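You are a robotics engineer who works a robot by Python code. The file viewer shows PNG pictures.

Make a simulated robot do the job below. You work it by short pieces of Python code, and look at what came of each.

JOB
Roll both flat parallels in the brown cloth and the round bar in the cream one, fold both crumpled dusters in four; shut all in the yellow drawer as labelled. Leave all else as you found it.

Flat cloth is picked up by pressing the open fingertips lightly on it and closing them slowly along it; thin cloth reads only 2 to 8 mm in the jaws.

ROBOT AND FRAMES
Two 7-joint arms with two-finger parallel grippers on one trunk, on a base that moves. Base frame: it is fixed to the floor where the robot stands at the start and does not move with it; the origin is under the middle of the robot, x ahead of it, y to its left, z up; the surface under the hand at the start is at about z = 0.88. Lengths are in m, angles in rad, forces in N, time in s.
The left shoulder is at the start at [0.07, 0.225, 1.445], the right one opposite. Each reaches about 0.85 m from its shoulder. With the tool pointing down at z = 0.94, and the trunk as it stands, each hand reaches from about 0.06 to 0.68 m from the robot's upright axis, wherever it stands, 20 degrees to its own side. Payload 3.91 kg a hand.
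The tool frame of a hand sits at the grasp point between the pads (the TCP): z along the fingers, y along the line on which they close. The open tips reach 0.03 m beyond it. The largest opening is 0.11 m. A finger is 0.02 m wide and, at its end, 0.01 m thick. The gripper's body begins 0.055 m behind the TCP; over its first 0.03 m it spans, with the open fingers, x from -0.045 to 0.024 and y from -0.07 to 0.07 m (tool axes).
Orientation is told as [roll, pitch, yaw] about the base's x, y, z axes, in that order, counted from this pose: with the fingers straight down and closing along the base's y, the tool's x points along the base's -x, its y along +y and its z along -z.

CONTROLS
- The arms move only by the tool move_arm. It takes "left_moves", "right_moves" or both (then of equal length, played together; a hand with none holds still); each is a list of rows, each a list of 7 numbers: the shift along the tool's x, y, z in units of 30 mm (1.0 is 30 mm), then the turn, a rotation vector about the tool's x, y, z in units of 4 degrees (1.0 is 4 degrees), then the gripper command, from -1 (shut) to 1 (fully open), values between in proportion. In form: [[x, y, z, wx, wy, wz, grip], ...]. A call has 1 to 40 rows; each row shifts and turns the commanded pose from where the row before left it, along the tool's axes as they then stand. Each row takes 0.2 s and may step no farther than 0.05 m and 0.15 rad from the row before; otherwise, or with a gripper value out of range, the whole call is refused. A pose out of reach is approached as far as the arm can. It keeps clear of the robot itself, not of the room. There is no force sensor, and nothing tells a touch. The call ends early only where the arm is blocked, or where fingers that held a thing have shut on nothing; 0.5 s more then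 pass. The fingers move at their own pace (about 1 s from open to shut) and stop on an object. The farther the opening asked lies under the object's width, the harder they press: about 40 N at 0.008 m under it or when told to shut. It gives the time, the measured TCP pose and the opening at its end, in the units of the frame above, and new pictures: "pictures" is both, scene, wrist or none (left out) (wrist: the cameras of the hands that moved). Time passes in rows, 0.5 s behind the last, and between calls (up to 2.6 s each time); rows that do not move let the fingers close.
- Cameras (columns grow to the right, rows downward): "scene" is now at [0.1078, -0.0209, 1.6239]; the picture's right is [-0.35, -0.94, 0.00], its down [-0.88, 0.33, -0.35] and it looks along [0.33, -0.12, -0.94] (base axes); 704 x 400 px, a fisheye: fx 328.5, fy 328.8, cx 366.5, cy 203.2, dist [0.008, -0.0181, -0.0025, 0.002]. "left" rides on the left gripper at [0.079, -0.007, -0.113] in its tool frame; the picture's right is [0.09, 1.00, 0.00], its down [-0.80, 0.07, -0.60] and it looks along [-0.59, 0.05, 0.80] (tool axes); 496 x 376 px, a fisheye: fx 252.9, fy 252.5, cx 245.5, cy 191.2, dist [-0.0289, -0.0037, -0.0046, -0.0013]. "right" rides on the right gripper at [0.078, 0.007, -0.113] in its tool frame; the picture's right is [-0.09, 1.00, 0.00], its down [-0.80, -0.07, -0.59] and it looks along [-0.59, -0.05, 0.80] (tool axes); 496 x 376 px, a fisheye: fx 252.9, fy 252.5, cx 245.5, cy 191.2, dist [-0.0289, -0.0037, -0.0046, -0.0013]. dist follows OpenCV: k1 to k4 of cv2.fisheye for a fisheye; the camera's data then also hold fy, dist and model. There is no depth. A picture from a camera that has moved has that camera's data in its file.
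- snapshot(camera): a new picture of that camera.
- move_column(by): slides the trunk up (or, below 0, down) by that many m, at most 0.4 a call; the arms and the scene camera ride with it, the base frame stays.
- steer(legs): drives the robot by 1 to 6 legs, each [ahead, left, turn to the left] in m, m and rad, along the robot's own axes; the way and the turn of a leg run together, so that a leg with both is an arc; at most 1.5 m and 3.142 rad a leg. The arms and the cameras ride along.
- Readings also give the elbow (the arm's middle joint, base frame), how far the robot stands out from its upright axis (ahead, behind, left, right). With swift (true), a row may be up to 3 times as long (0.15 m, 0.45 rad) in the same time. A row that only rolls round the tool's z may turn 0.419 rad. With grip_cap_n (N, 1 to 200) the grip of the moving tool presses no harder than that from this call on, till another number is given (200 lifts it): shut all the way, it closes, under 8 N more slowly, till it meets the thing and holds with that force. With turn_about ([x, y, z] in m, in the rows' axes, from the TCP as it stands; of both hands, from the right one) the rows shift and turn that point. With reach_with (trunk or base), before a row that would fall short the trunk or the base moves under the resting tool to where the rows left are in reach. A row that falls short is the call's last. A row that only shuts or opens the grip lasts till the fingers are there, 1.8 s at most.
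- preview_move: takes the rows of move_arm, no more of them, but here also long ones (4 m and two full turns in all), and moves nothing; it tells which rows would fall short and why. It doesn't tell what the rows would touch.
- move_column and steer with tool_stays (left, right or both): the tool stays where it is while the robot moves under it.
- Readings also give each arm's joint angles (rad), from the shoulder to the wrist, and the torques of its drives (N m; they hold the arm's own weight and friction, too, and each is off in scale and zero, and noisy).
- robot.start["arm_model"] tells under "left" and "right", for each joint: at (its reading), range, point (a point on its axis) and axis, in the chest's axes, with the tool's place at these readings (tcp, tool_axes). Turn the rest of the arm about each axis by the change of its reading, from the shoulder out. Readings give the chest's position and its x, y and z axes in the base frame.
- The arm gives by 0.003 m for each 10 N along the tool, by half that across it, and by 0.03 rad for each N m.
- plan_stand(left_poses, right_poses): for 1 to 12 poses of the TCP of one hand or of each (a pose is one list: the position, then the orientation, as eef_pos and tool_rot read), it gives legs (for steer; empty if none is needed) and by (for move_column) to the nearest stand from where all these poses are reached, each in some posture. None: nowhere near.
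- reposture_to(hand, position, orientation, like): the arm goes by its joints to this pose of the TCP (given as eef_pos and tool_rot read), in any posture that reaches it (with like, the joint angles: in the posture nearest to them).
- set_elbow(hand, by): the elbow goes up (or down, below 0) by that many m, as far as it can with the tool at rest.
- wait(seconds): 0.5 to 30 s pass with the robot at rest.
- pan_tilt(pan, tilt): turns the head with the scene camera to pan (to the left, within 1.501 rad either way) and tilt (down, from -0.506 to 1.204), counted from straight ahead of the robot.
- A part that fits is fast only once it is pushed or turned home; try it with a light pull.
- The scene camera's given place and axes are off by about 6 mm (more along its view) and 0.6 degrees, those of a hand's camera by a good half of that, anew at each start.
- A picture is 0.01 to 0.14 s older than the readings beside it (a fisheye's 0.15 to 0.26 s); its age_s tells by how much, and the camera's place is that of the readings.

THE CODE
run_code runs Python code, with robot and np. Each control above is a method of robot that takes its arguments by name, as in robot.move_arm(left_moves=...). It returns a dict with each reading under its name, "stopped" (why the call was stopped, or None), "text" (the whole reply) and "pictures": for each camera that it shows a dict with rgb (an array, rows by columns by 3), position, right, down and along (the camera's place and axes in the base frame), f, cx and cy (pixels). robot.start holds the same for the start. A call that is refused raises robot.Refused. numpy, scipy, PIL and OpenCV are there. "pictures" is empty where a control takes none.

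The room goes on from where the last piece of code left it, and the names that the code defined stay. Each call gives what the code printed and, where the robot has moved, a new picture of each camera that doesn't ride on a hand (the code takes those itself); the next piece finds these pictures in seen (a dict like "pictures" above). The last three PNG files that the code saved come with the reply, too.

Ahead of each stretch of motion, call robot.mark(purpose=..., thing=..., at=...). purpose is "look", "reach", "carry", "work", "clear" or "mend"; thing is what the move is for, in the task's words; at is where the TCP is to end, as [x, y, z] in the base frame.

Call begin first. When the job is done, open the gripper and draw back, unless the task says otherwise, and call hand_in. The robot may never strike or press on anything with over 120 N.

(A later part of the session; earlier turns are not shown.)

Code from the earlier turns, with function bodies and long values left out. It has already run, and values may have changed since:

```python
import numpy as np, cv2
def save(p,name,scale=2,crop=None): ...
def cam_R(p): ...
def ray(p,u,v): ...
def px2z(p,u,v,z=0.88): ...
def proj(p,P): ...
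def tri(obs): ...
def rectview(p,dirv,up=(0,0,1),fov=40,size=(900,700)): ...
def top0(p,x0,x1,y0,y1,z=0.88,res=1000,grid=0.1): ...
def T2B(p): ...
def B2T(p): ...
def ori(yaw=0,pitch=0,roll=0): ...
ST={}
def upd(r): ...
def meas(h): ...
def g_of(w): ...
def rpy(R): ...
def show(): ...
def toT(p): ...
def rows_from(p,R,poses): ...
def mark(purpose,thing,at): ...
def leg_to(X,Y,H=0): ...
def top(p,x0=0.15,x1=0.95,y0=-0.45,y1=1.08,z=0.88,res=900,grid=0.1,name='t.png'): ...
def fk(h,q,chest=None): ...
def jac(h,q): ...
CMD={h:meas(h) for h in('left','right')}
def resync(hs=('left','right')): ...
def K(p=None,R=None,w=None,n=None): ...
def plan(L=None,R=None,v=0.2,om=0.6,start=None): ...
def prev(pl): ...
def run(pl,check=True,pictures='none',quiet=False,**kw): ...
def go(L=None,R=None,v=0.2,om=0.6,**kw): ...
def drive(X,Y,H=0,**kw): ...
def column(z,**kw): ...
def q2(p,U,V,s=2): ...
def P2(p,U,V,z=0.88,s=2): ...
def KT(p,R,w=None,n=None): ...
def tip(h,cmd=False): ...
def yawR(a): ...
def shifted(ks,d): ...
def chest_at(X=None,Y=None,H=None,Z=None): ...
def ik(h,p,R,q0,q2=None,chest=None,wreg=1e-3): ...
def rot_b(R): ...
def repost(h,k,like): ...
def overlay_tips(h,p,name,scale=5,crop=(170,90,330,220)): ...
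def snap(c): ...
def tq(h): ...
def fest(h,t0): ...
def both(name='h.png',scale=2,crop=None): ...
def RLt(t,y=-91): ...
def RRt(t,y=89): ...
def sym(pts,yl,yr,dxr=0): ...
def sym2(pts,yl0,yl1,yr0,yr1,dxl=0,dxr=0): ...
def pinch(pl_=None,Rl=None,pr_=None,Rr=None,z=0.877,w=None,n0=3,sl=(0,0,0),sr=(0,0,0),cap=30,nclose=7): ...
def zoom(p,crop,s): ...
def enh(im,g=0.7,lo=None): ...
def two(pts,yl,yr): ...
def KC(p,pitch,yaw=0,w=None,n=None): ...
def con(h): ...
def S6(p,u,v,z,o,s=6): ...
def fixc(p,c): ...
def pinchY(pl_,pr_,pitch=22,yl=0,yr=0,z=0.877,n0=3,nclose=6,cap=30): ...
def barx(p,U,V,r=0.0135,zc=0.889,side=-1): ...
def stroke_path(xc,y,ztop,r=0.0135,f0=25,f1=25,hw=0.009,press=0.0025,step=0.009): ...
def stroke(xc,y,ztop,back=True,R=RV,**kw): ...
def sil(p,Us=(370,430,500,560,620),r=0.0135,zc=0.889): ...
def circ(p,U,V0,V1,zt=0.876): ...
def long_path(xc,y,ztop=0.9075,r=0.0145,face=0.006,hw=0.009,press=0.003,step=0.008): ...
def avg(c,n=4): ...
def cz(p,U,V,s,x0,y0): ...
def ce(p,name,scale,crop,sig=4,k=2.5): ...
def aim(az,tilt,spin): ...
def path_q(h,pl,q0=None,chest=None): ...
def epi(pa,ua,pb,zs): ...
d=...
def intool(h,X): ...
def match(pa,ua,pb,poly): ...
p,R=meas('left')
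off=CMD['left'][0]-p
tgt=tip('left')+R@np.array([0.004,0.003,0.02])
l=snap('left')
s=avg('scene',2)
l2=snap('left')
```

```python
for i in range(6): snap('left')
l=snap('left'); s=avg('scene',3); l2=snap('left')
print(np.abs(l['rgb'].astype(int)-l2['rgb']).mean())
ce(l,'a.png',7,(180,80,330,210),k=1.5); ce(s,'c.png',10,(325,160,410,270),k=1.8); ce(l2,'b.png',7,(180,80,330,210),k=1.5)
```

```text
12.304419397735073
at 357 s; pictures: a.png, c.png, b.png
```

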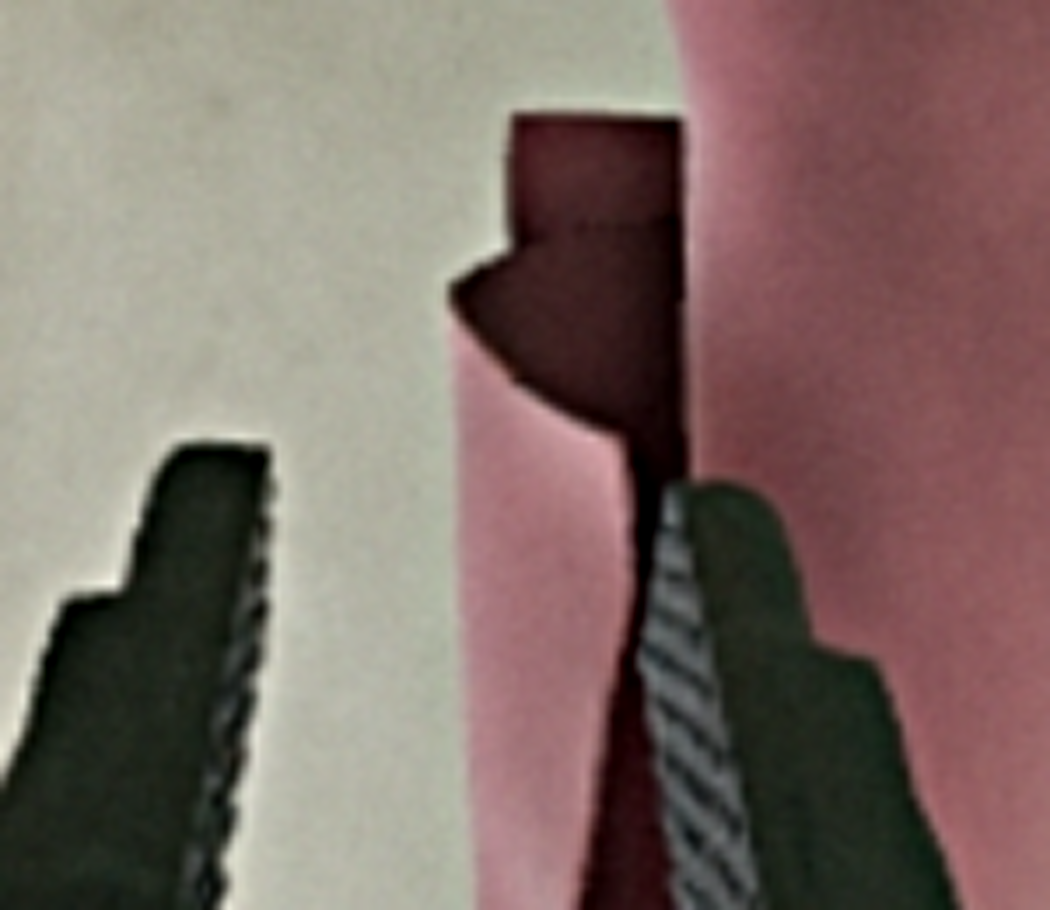

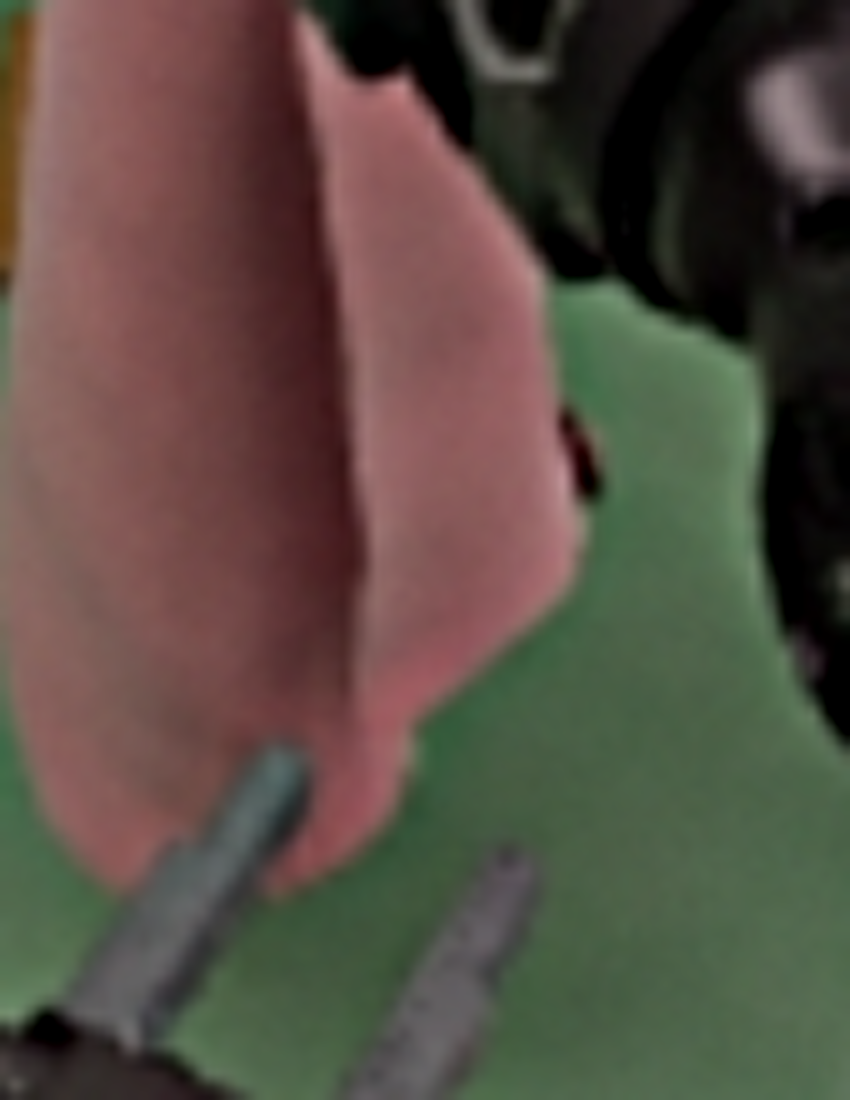

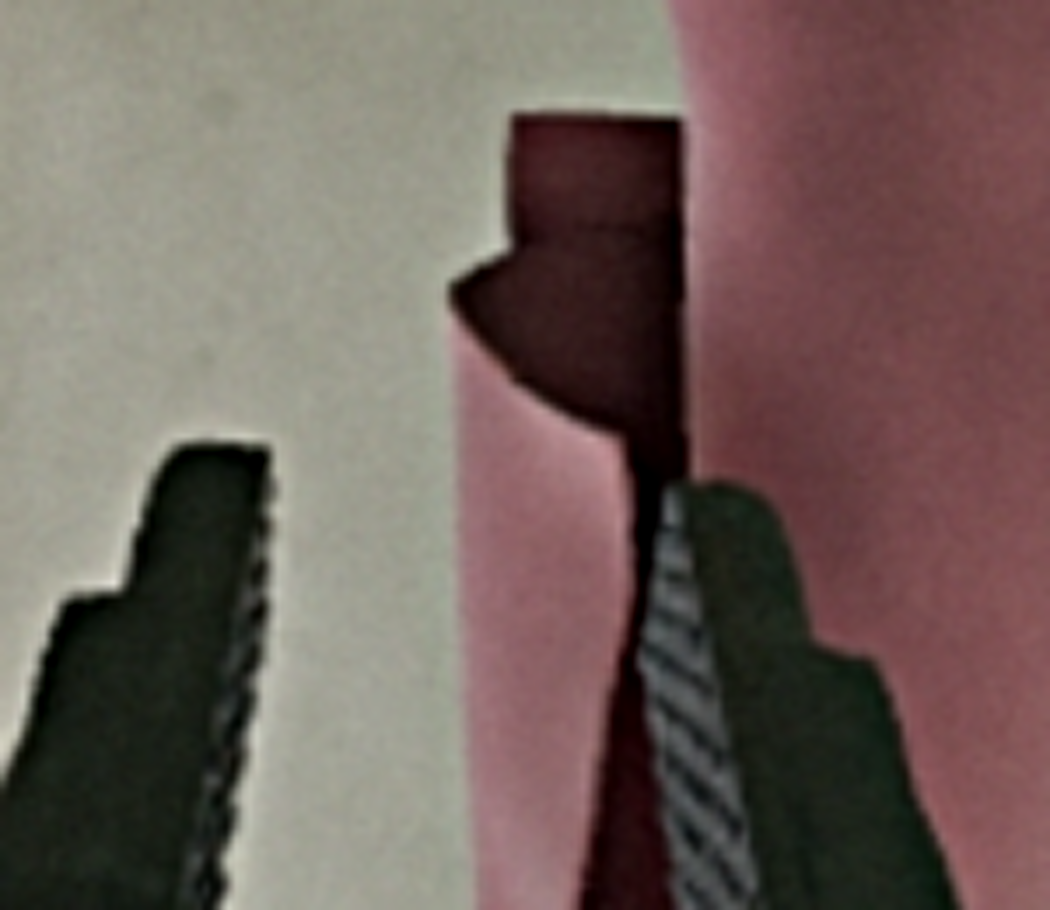

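```python
pts=[]
for a,b in[((625,437),(365,745)),((450,295),(580,560))]:
    X,e=tri([cz(l,*a,7,180,80),cz(s,*b,10,325,160)]); print(np.round(X,4),e,intool('left',X)); pts.append(X)
poly=[cz(s,*b,10,325,160)[1:] for b in[(365,745),(415,725),(500,650),(575,585),(585,520)]]
for a in[(570,412),(515,378),(475,335)]:
    X=match(l,cz(l,*a,7,180,80)[1:],s,poly); print(np.round(X,4))
poly=[cz(s,*b,10,325,160)[1:] for b in[(365,745),(355,690),(368,560),(350,380),(325,200),(300,20)]]
for a in[(632,500),(635,600),(610,720),(585,880)]:
    X=match(l,cz(l,*a,7,180,80)[1:],s,poly); print('edge',np.round(X,4))
d=pts[1]-pts[0]; print(np.degrees(np.arctan2(d[1],d[0])))
```

```text
[ 0.4257 -0.1776  1.0872] [array([1.3, 0.4]), array([0.4, 0.2])] [0.0086 0.0158 0.0125]
[ 0.4687 -0.219   1.0849] [array([-0.1, -0. ]), array([-0.,  0.])] [ 0.0012 -0.0017  0.0692]
Traceback (most recent call last):
  File "code135", line 6, in <module>
    X=match(l,cz(l,*a,7,180,80)[1:],s,poly); print(np.round(X,4))
                                                   ~~~~~~~~^^^^^
ValueError: setting an array element with a sequence. The requested array has an inhomogeneous shape after 1 dimensions. The detected shape was (2,) + inhomogeneous part.
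at 357 s; pictures: none, as the robot has not moved
```

```python
Rg=aim(-48,80,0); c=pts[0]; off=CMD['left'][0]-meas('left')[0]
mark('reach','pink duster, second corner',c-0.01*Rg[:,2])
go([KT(c+off+Rg@np.array([-0.011,0.0,-0.008]),Rg,0.032,n=4)],None)
for i in range(5): snap('left')
l=snap('left'); s=avg('scene',2)
ce(l,'a.png',7,(180,80,330,210),k=1.5); ce(s,'c.png',10,(315,160,400,270),k=1.8)
```

```text
left err mm [-0.2 -0.6  0. ] rot 0.19 w 0.0325 tq [4.03, 0.92, 1.32, 8.0, 0.63, 0.88, 0.03]
at 360 s; pictures: scene, a.png, c.png
```

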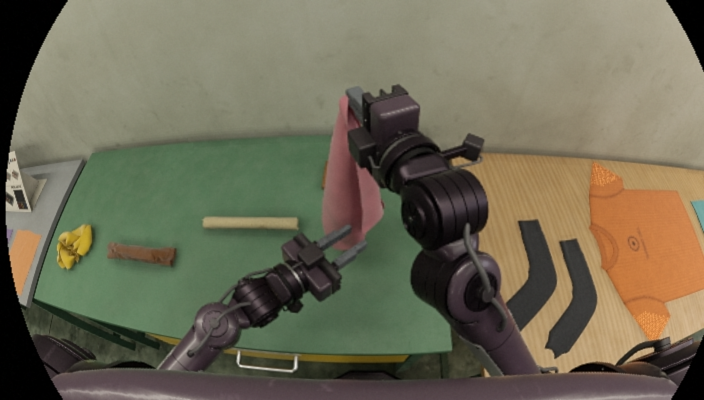

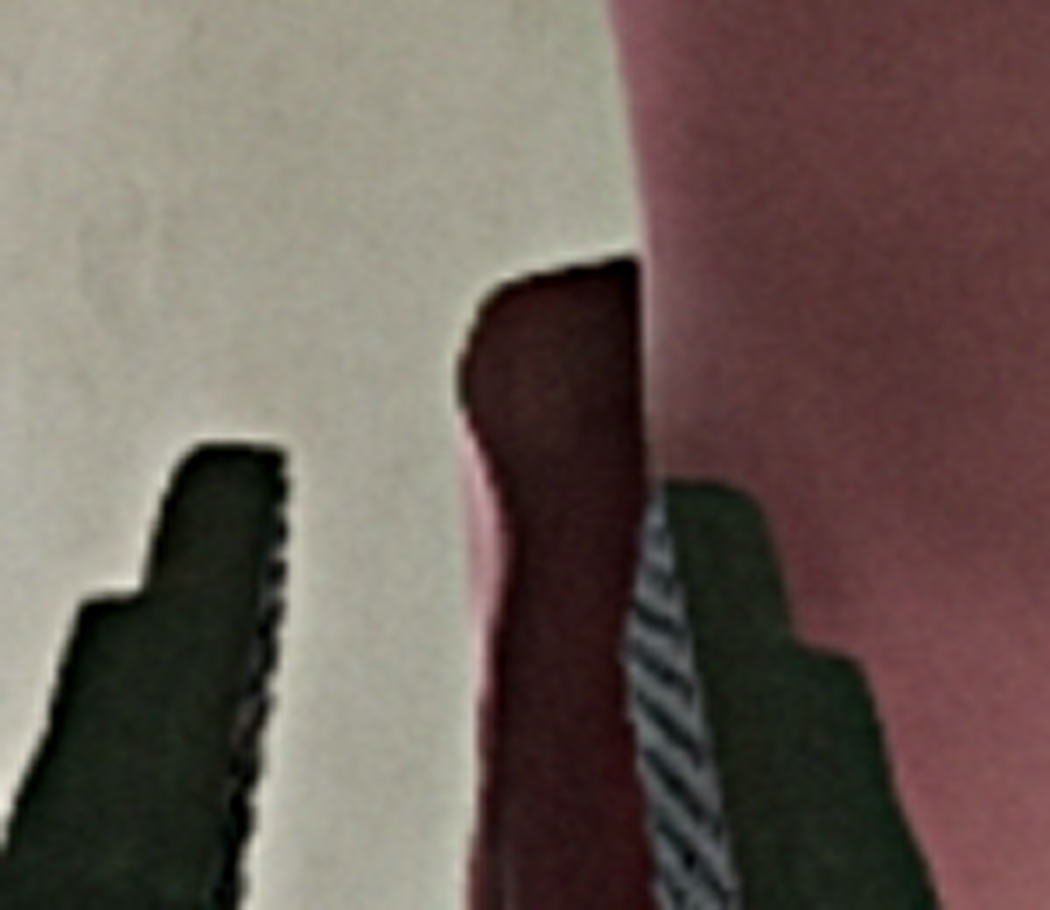

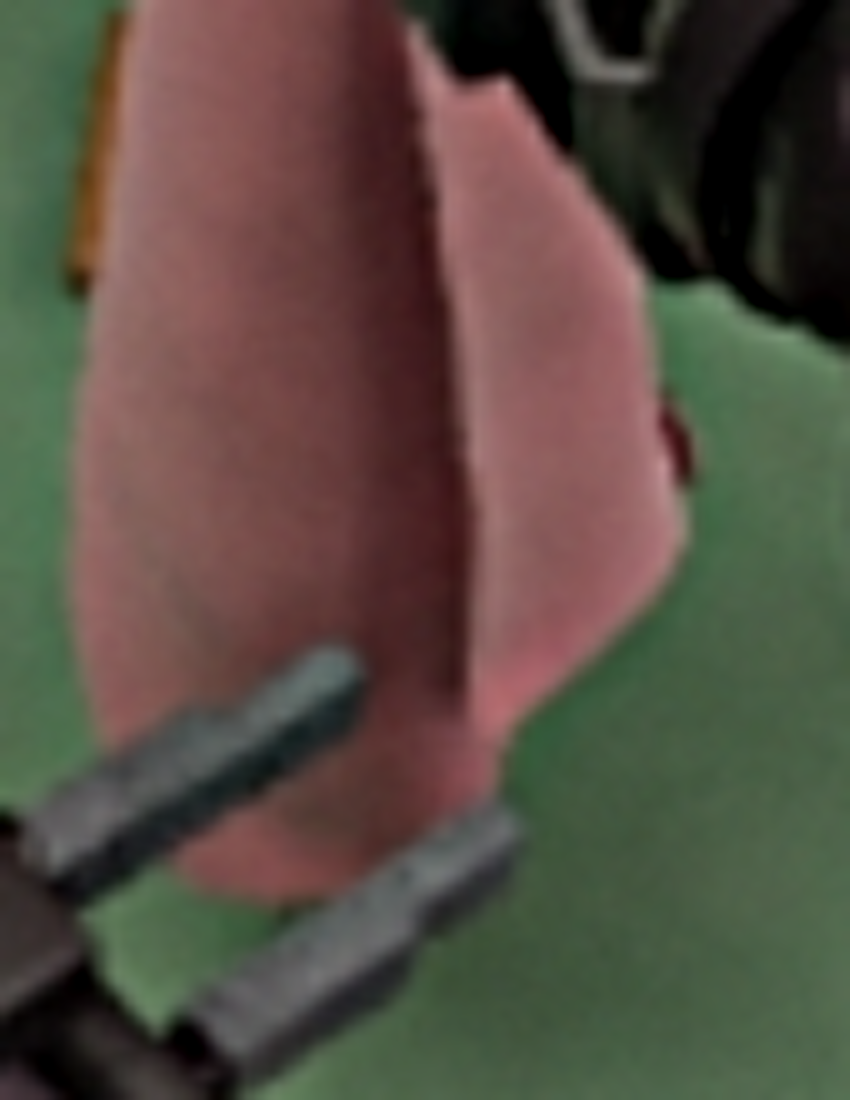

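```python
go([KT(c+off+Rg@np.array([-0.011,-0.001,0.023]),Rg,0.028,n=3)],None)
for i in range(2): snap('left')
l=snap('left'); s=avg('scene',2)
ce(l,'a.png',7,(180,100,330,230),k=1.5); ce(s,'c.png',10,(315,160,400,270),k=1.8)
```

```text
left err mm [ 0.4 -0.8  0.4] rot 0.18 w 0.0276 tq [4.13, 0.74, 1.33, 8.71, 0.51, 0.89, 0.05]
at 362 s; pictures: scene, a.png, c.png
```

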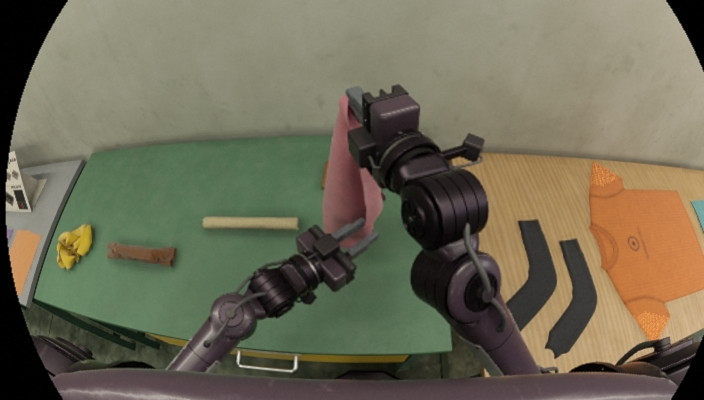

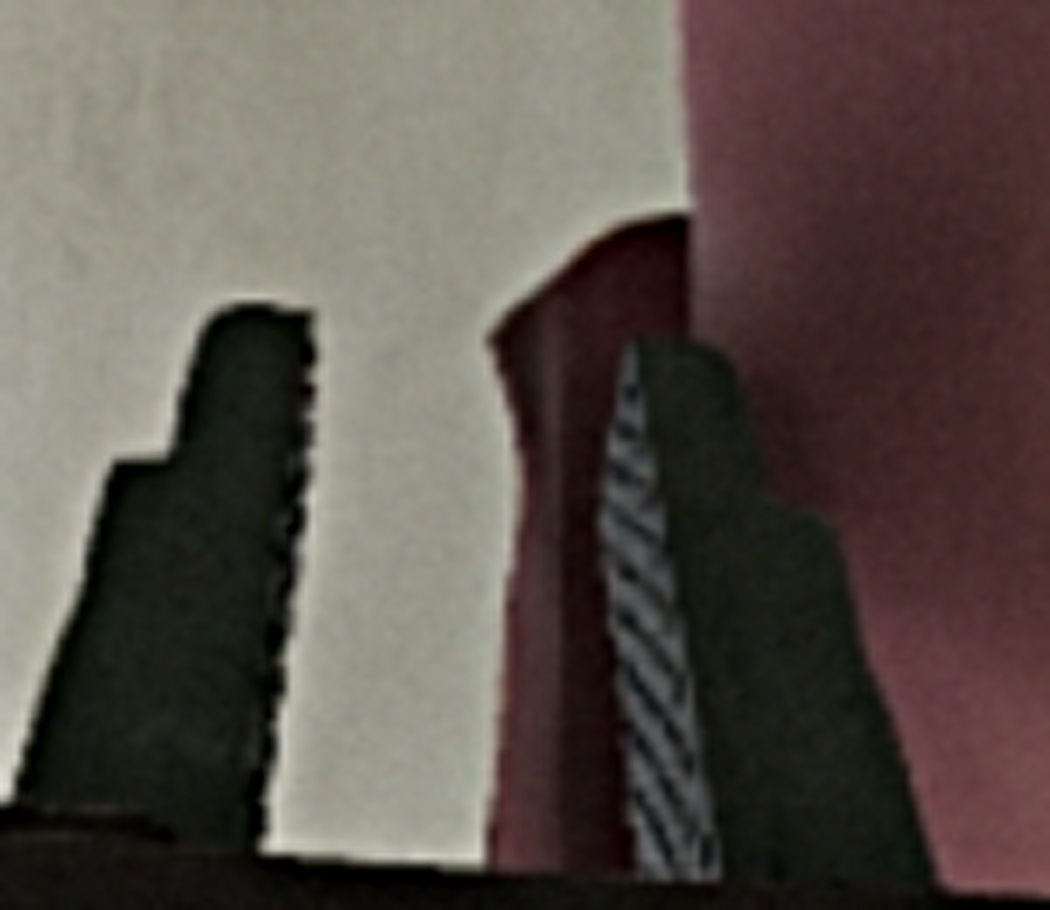

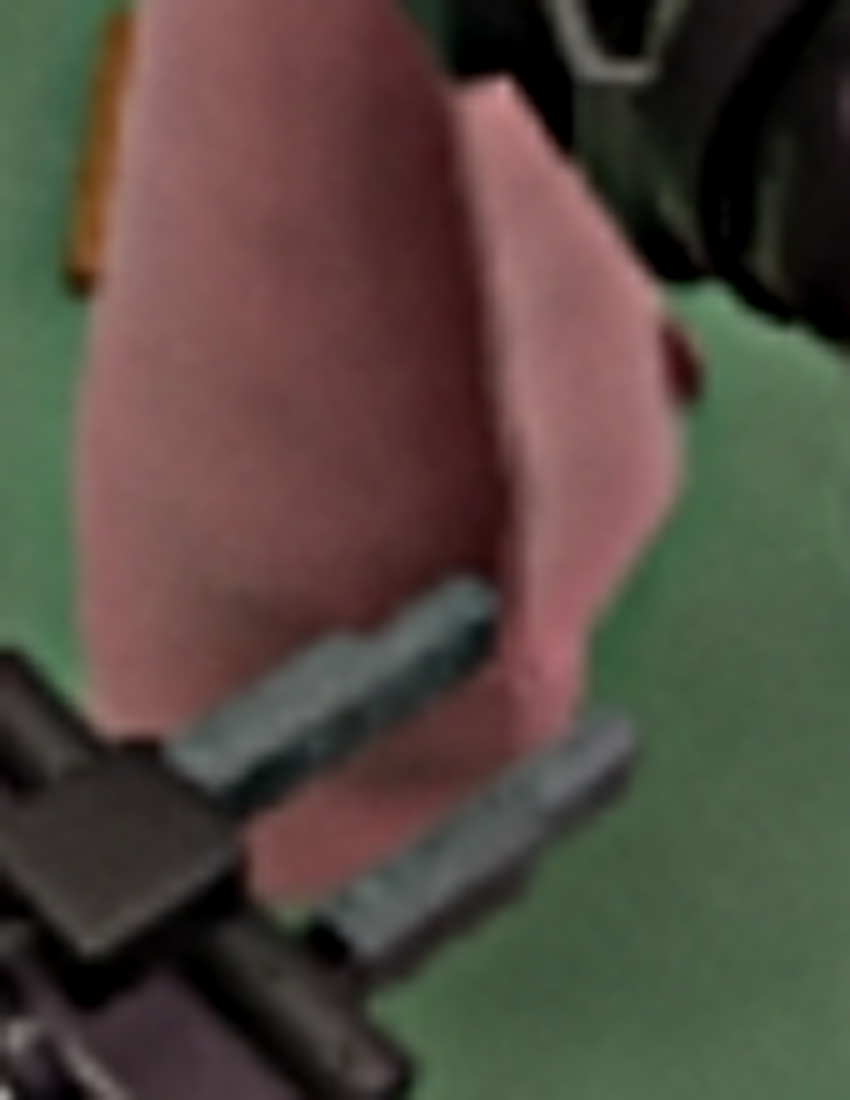

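```python
for i in range(3): snap('left')
l=snap('left'); s=avg('scene',3)
ce(l,'a.png',7,(180,100,330,230),k=1.5); ce(s,'c.png',16,(345,195,395,250),k=3,sig=2.5)
o=np.array(l['position']); d=ray(*cz(l,490,340,7,180,100))
for t in np.arange(0.13,0.19,0.01): print(intool('left',o+d*t),np.round((proj(s,(o+d*t)[None])[0]-[345,195]+.5)*16))
p,R=meas('left')
for sg in(1,-1): print((proj(s,(tip('left')+R[:,1]*sg*0.019-R[:,0]*0.009)[None])[0]-[345,195]+.5)*16)
```

```text
[ 0.0219 -0.0003 -0.0266] [243. 705.]
[ 0.0175  0.0003 -0.0176] [299. 644.]
[ 0.0131  0.0008 -0.0086] [354. 582.]
[0.0088 0.0014 0.0004] [410. 521.]
[0.0044 0.002  0.0093] [465. 460.]
[0.     0.0025 0.0183] [520. 400.]
[327.81833925 340.49897267]
[546.81960645 545.19147236]
at 364 s; pictures: a.png, c.png
```

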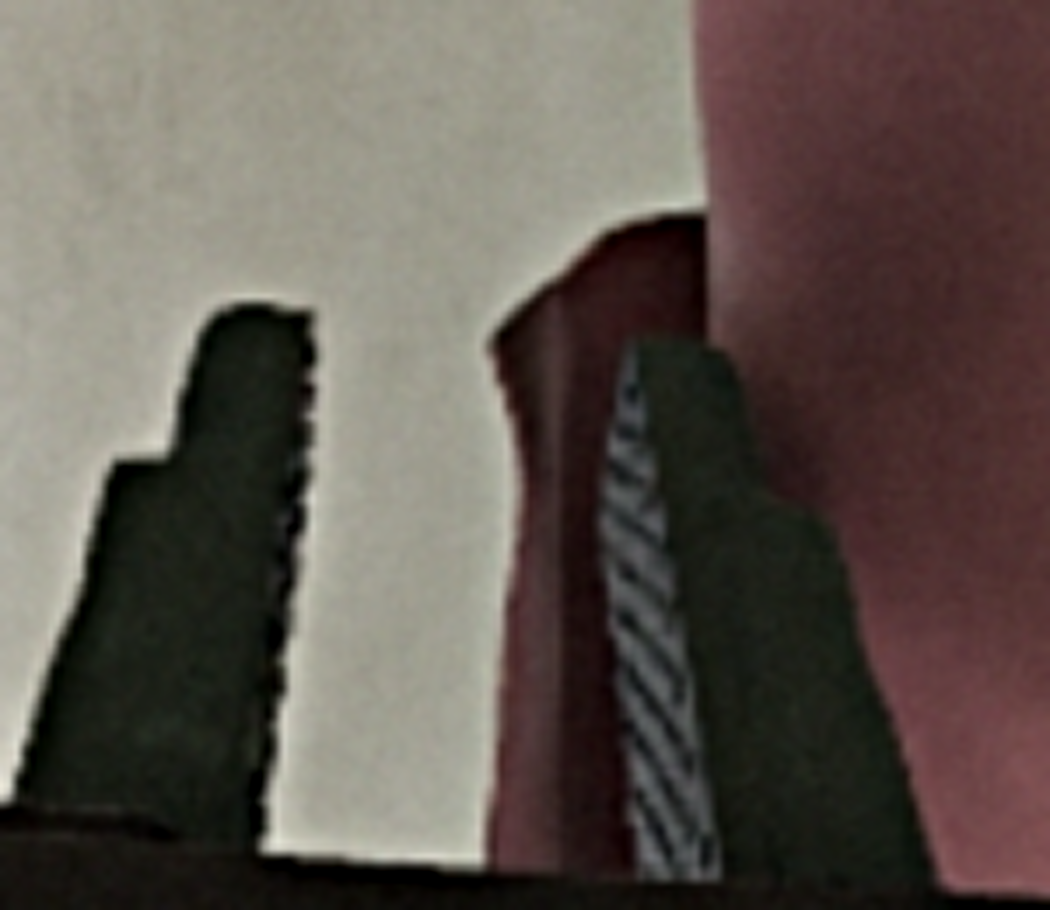

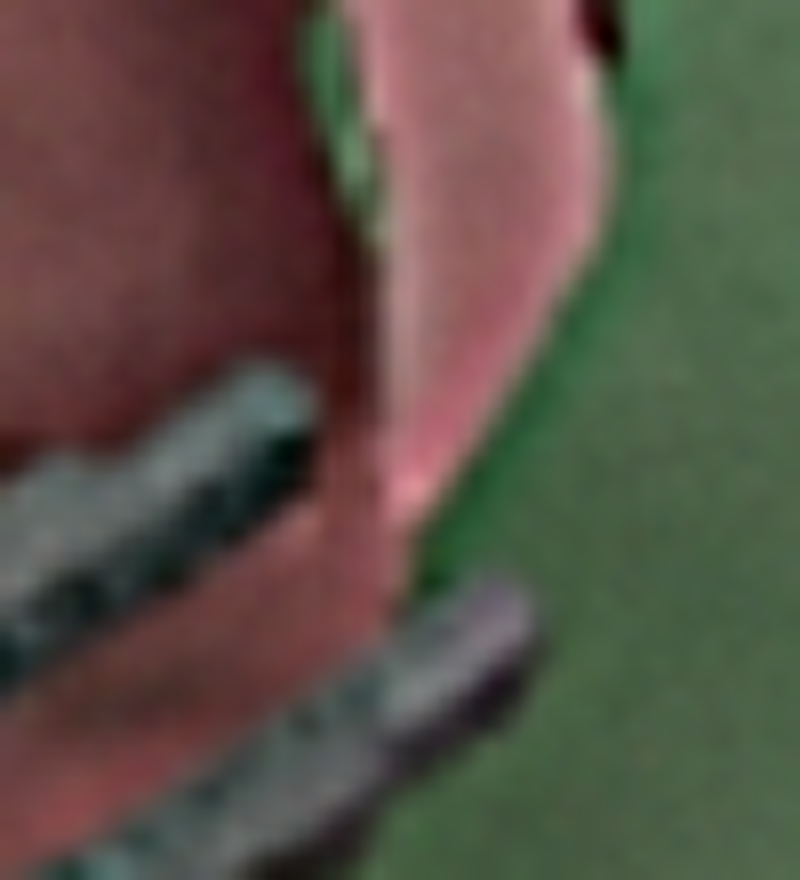

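```python
p,R=meas('left'); off=CMD['left'][0]-p
piv=tip('left')+R[:,1]*0.016
Ra=aim(-33,80,0); Rb=aim(-16,80,0)
go([KT(piv+off-Ra[:,1]*0.016,Ra,n=2),KT(piv+off-Rb[:,1]*0.016+Rb[:,2]*0.004,Rb,n=2),KT(piv+off-Rb[:,1]*0.016+Rb[:,2]*0.016,Rb,n=1)],None)
for i in range(2): snap('left')
l=snap('left'); s=avg('scene',2)
ce(l,'a.png',7,(180,100,330,230),k=1.5); ce(s,'c.png',12,(335,180,405,260),k=2.5,sig=2.5)
```

```text
left err mm [-0.1 -0.6  0.6] rot 0.28 w 0.0276 tq [1.92, -4.21, -3.28, 8.81, -0.53, 1.02, 0.03]
at 367 s; pictures: scene, a.png, c.png
```

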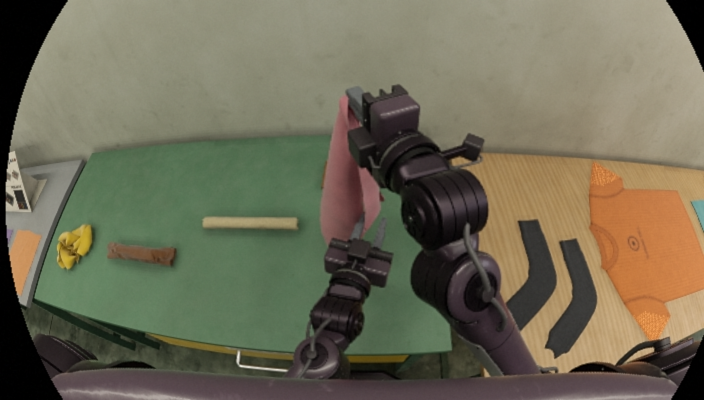

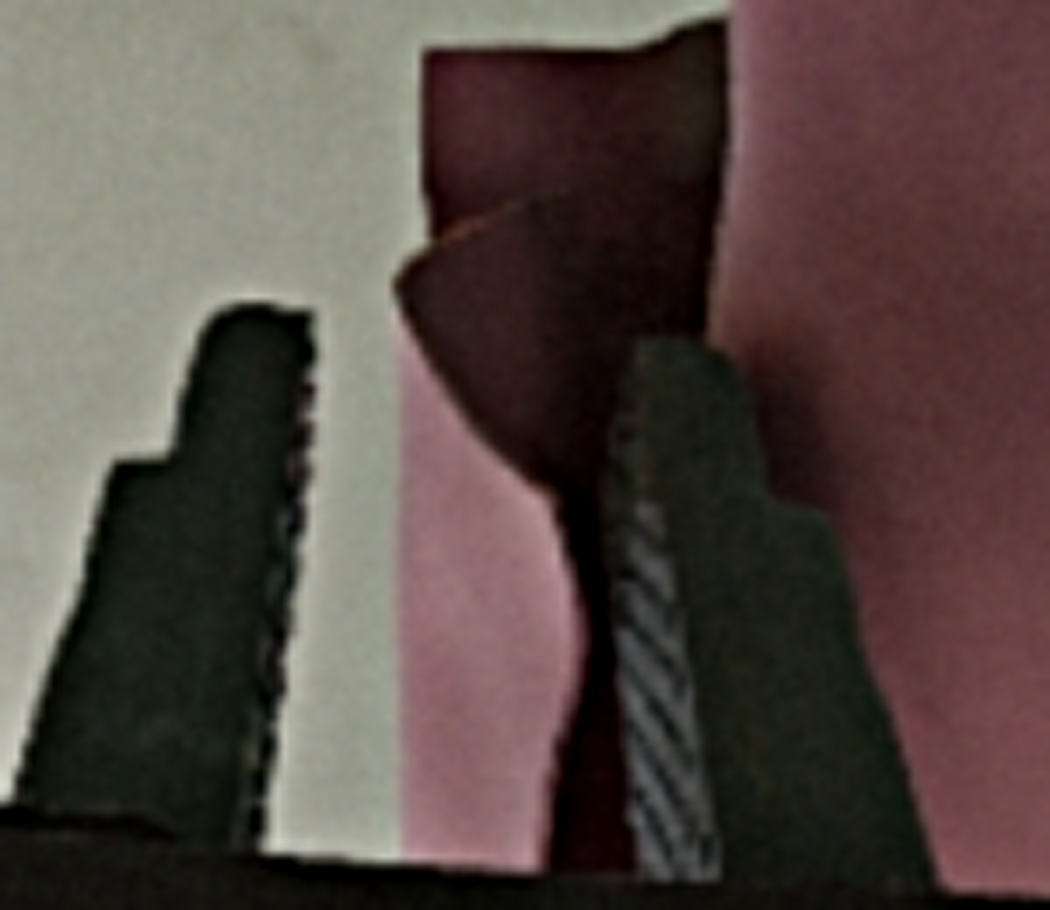

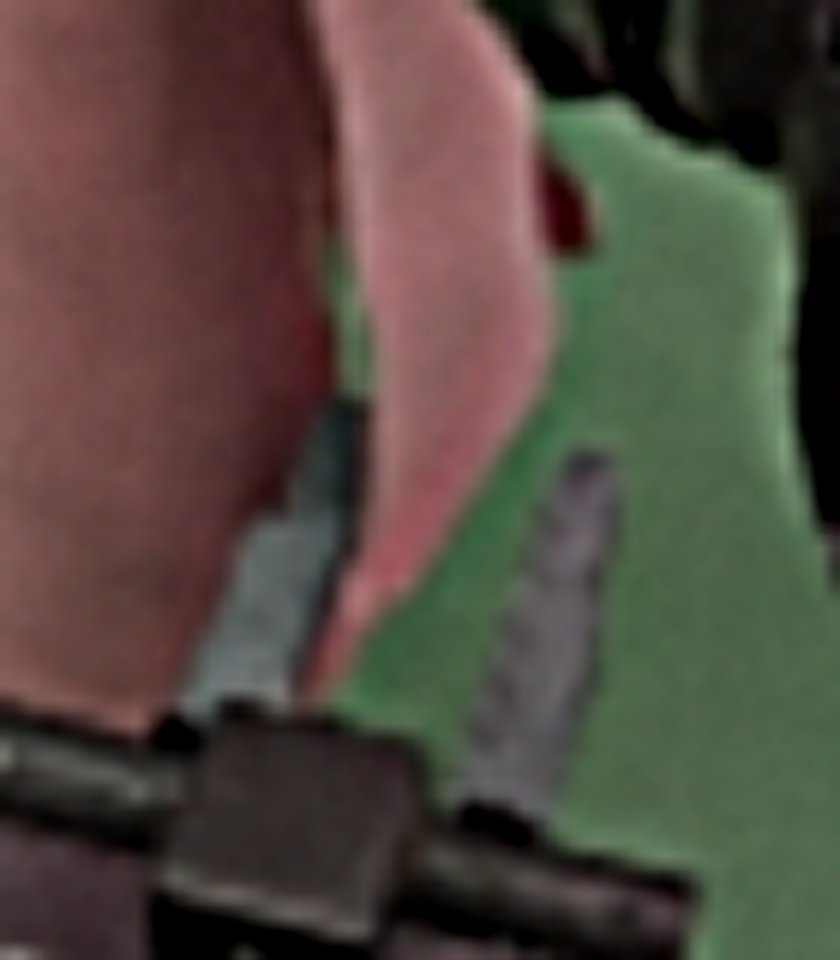

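```python
go([K(w=0.0,n=3),K(n=1)],None,grip_cap_n=30)
if ST['left_width']>0.0003:
    mark('work','spread the pink duster by two corners',[0.44,-0.06,1.23])
    go([KT([0.46,-0.06,1.22],aim(0,70,-90))],[KT([0.46,-0.315,1.22],aim(0,70,90))],v=0.15,om=0.55)
show()
for i in range(3): snap('left')
l,r=both('d5.png'); s=snap('scene'); save(s,'s.png',3,(220,80,540,340))
```

```text
left err mm [-0.2 -1.4  0.2] rot 0.3 w 0.0018 tq [2.03, -5.13, -3.17, 8.61, -0.44, 0.97, 0.05]
NOT RUN: left hand would fall short: row 11, 12, 13, 14 (row 11: the arm would meet the robot's body; short by 0.007 m and 0.052 rad; another posture of the arm reaches the last pose; with reach_with the robot looks for a place from which the rows are in reach)
right hand would fall short: row 10, 11, 12, 13, 14 (row 10: the arm would meet the robot's body; short by 0.014 m and 0.035 rad; another posture of the arm reaches the last pose; with reach_with the robot looks for a place from which the rows are in reach)
left [ 0.4356 -0.197   1.097 ] rpy [  0.9 -80.1 -16.7] w 0.0018 q [-0.469, 0.033, -0.63, 1.937, 0.346, -0.054, -0.223] elb [-0.05  0.04  1.17]
right [ 0.4715 -0.1845  1.3626] rpy [-85.3  -0.3 114.8] w 0.0018 q [0.037, 0.148, -0.721, 2.407, 0.414, -0.843, -1.719] elb [ 0.1  -0.44  1.15]
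t 369.0 robot [-0.002 -0.186] -0.006 chest z 1.444 stopped None
at 370 s; pictures: scene, d5.png, s.png
```

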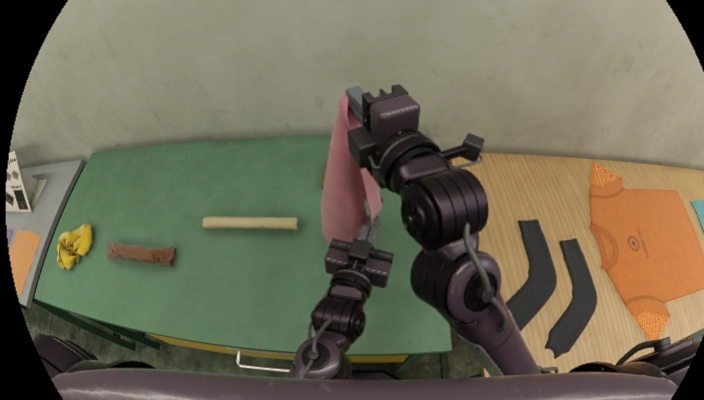

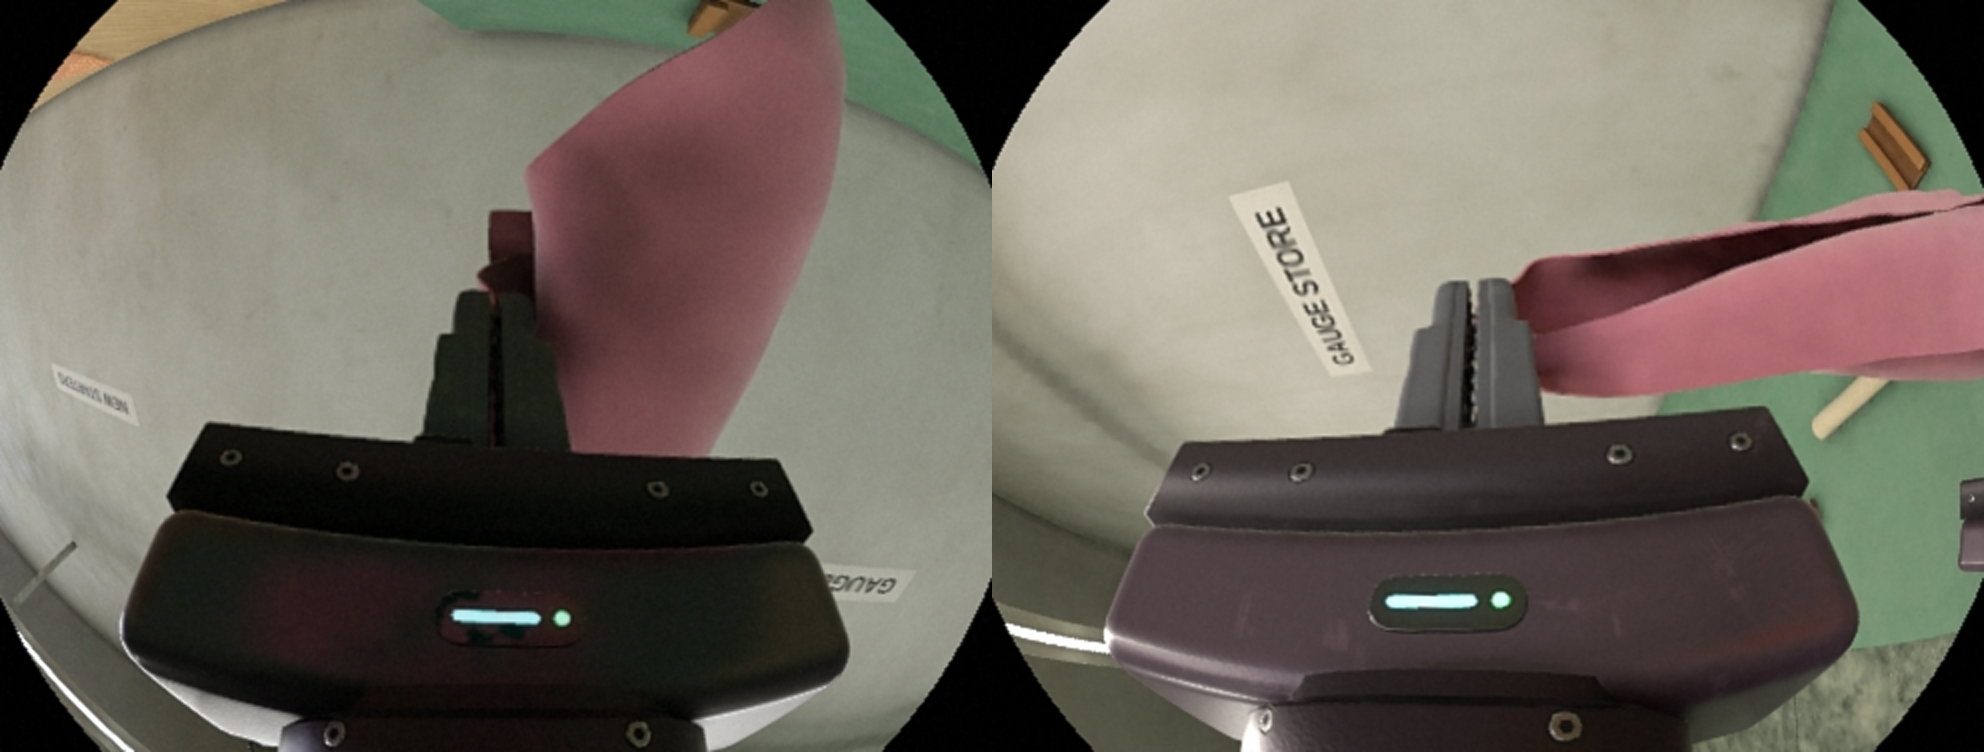

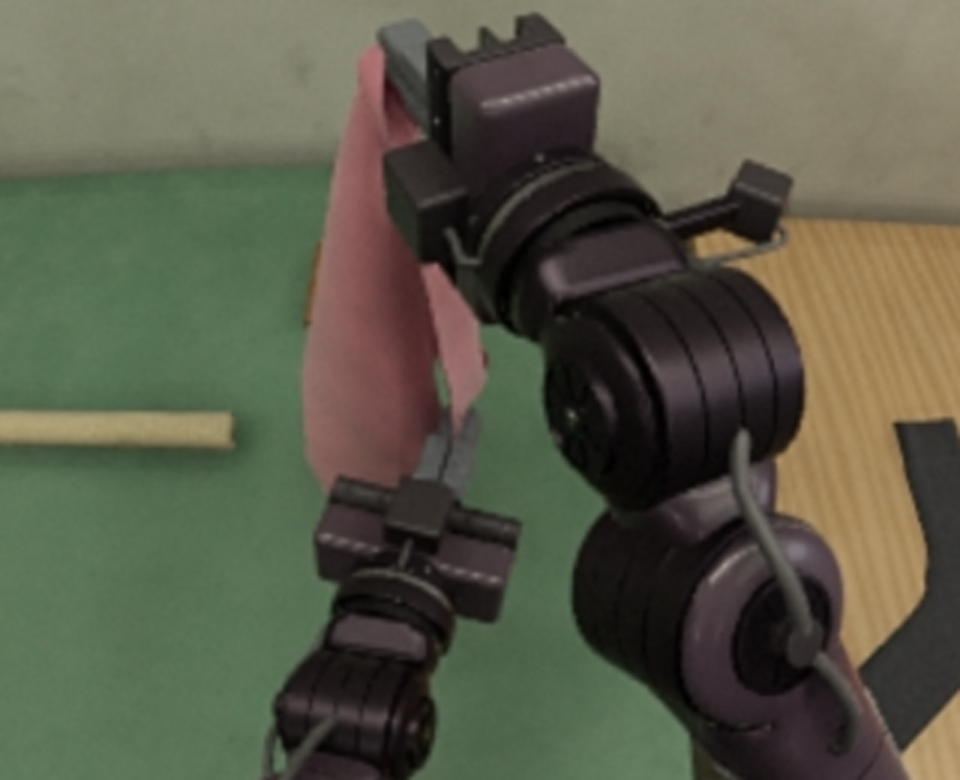

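```python
for X,az,t in[(0.50,0,70),(0.53,0,70),(0.48,10,70),(0.50,10,65),(0.47,20,65),(0.52,0,60)]:
    pl=plan([KT([X,-0.06,1.22],aim(-az,t,-90))],[KT([X,-0.315,1.22],aim(az,t,90))],v=0.15,om=0.55); print(X,az,t,prev(pl)[:330])
```

```text
0.5 0 70 every row is in reach
0.53 0 70 every row is in reach
0.48 10 70 every row is in reach
0.5 10 65 every row is in reach
0.47 20 65 every row is in reach
0.52 0 60 every row is in reach
at 370 s; pictures: scene
```

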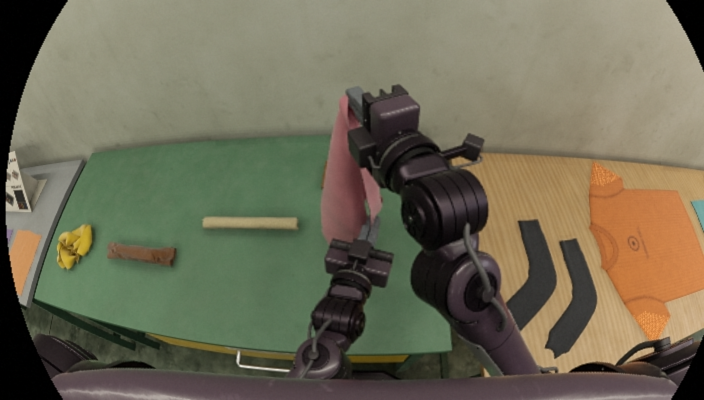

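```python
mark('work','spread the pink duster by two corners',[0.45,-0.06,1.23])
go([KT([0.48,-0.06,1.22],aim(-10,70,-90))],[KT([0.48,-0.315,1.22],aim(10,70,90))],v=0.15,om=0.55)
show()
for i in range(4): snap('left')
l,r=both('d5.png'); s=snap('scene'); save(s,'s.png',4,(240,100,500,310))
```

```text
left err mm [-0.4 -0.6  0.4] rot 0.12 w 0.0018 tq [4.53, 0.62, 1.3, 7.8, 0.15, 1.06, -0.01]
right err mm [-1.3 -1.1 -0.5] rot 0.45 w 0.0018 tq [3.06, 1.45, 1.77, 10.72, 0.21, 0.98, -0.17]
left [ 0.4519 -0.0557  1.2307] rpy [  70.    -0.1 -100. ] w 0.0018 q [-0.302, 0.517, -0.525, 2.471, 0.522, -0.789, -1.513] elb [0.01 0.18 1.18]
right [ 0.4509 -0.321   1.2298] rpy [-70.4   0.1  99.9] w 0.0018 q [-0.365, 0.447, -0.454, 2.473, 0.436, -0.761, -1.532] elb [-0.01 -0.53  1.18]
t 373.7 robot [-0.002 -0.186] -0.006 chest z 1.4436 stopped None
at 376 s; pictures: scene, d5.png, s.png
```

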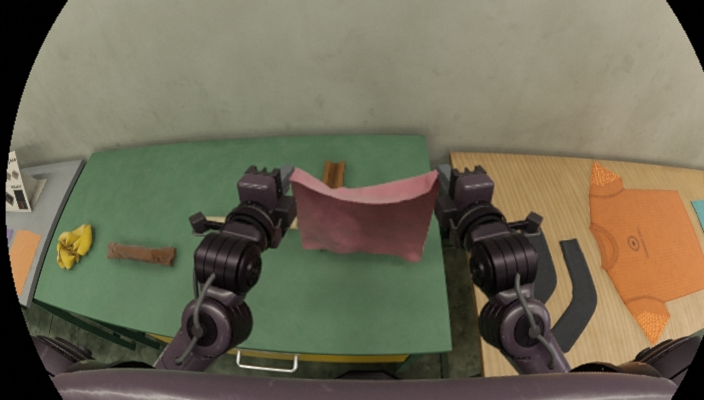

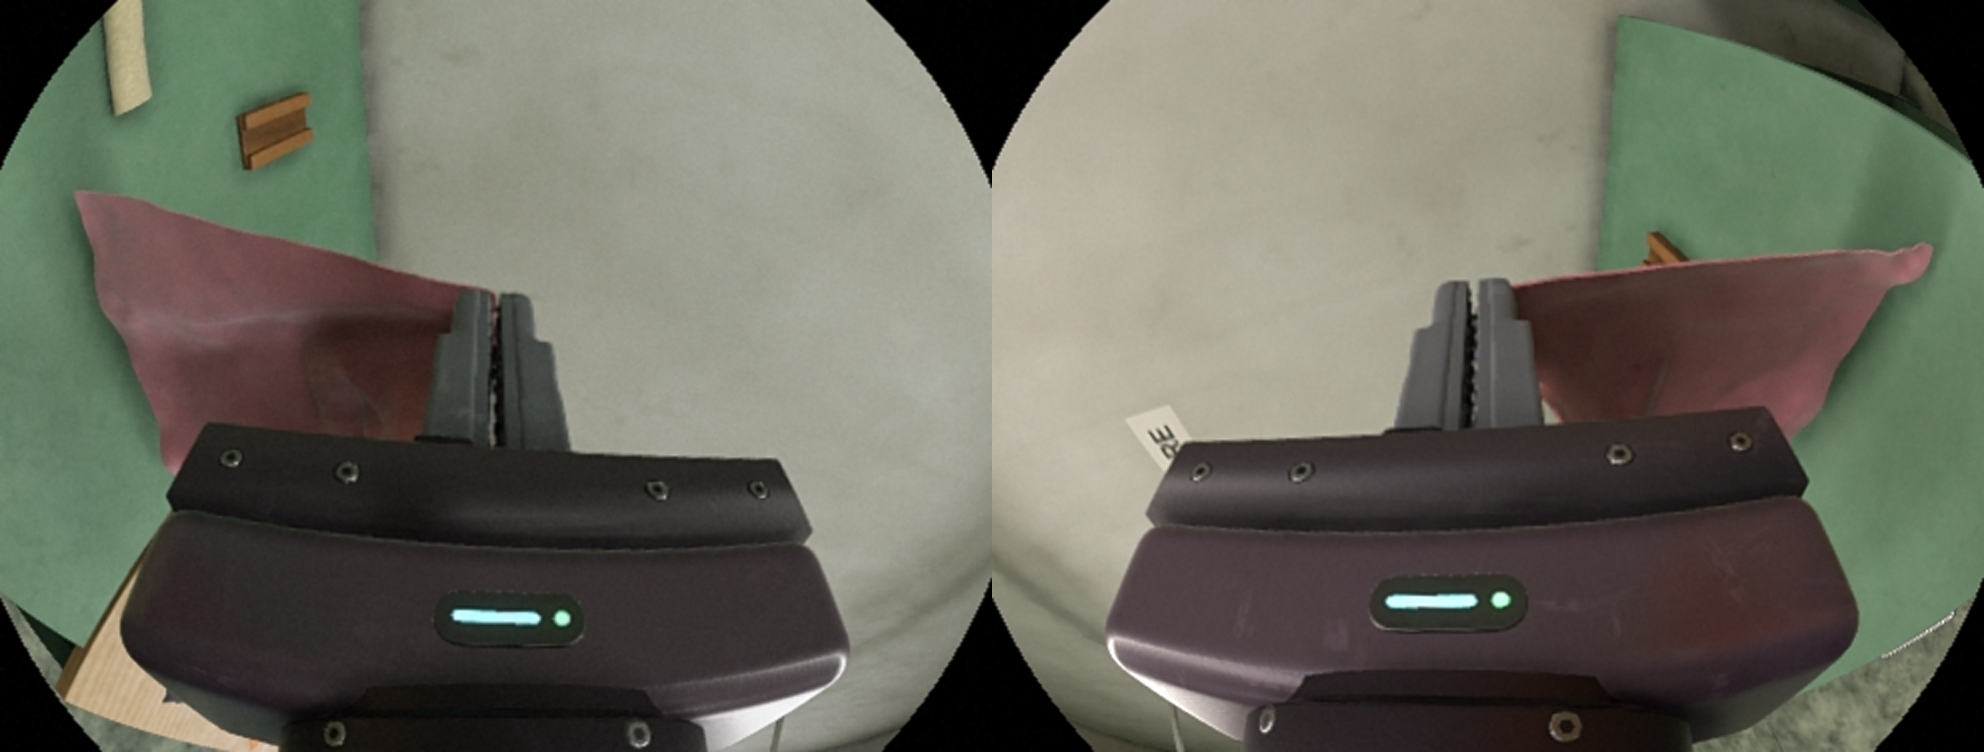

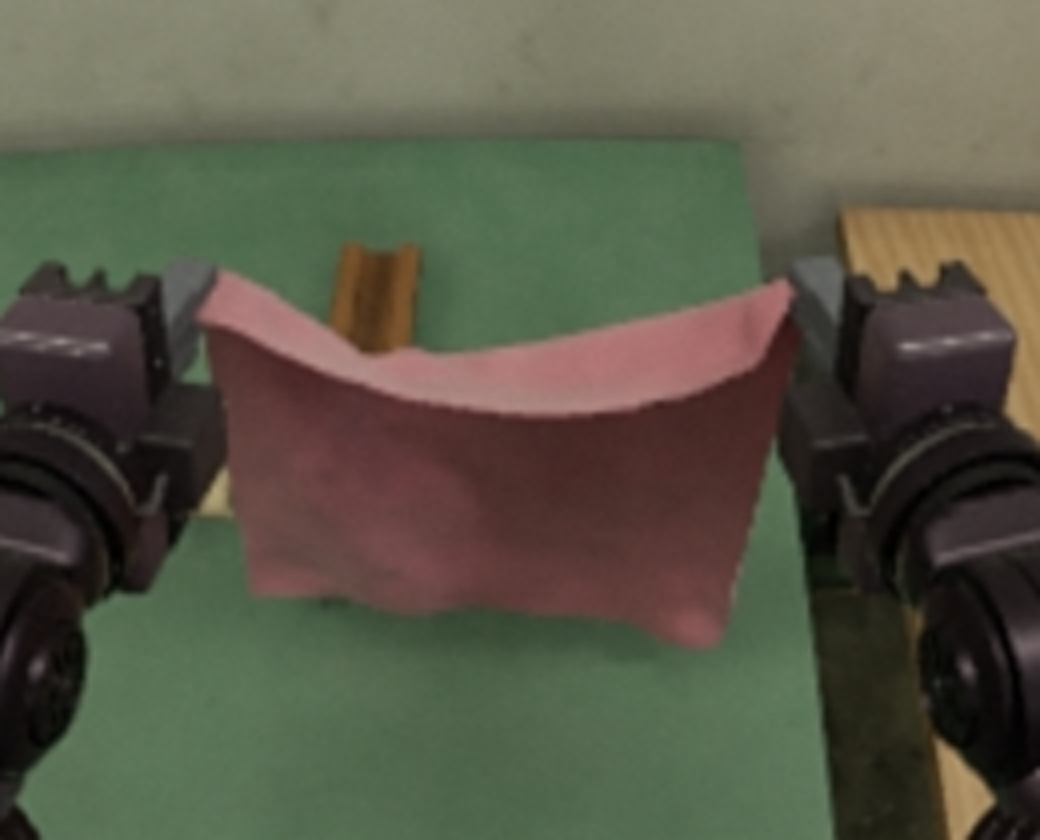

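```python
l=avg('left',2); r=avg('right',2); s=avg('scene',3)
ce(s,'c.png',7,(280,155,450,275),k=1.8); ce(l,'a.png',5,(20,70,280,250),k=1.8); ce(r,'b.png',5,(220,90,490,240),k=1.8)
print(tri([q2(l,75,190),cz(s,252,597,4,240,100)])); print(tri([q2(r,940,245),cz(s,720,645,4,240,100)]))
```

```text
(array([ 0.48123487, -0.03355496,  0.92694039]), [array([-5.7,  2. ]), array([ 0.7, -3.6])])
(array([ 0.44984977, -0.31567082,  0.90871542]), [array([1.7, 0.4]), array([-0.4, -1.1])])
at 376 s; pictures: c.png, a.png, b.png
```

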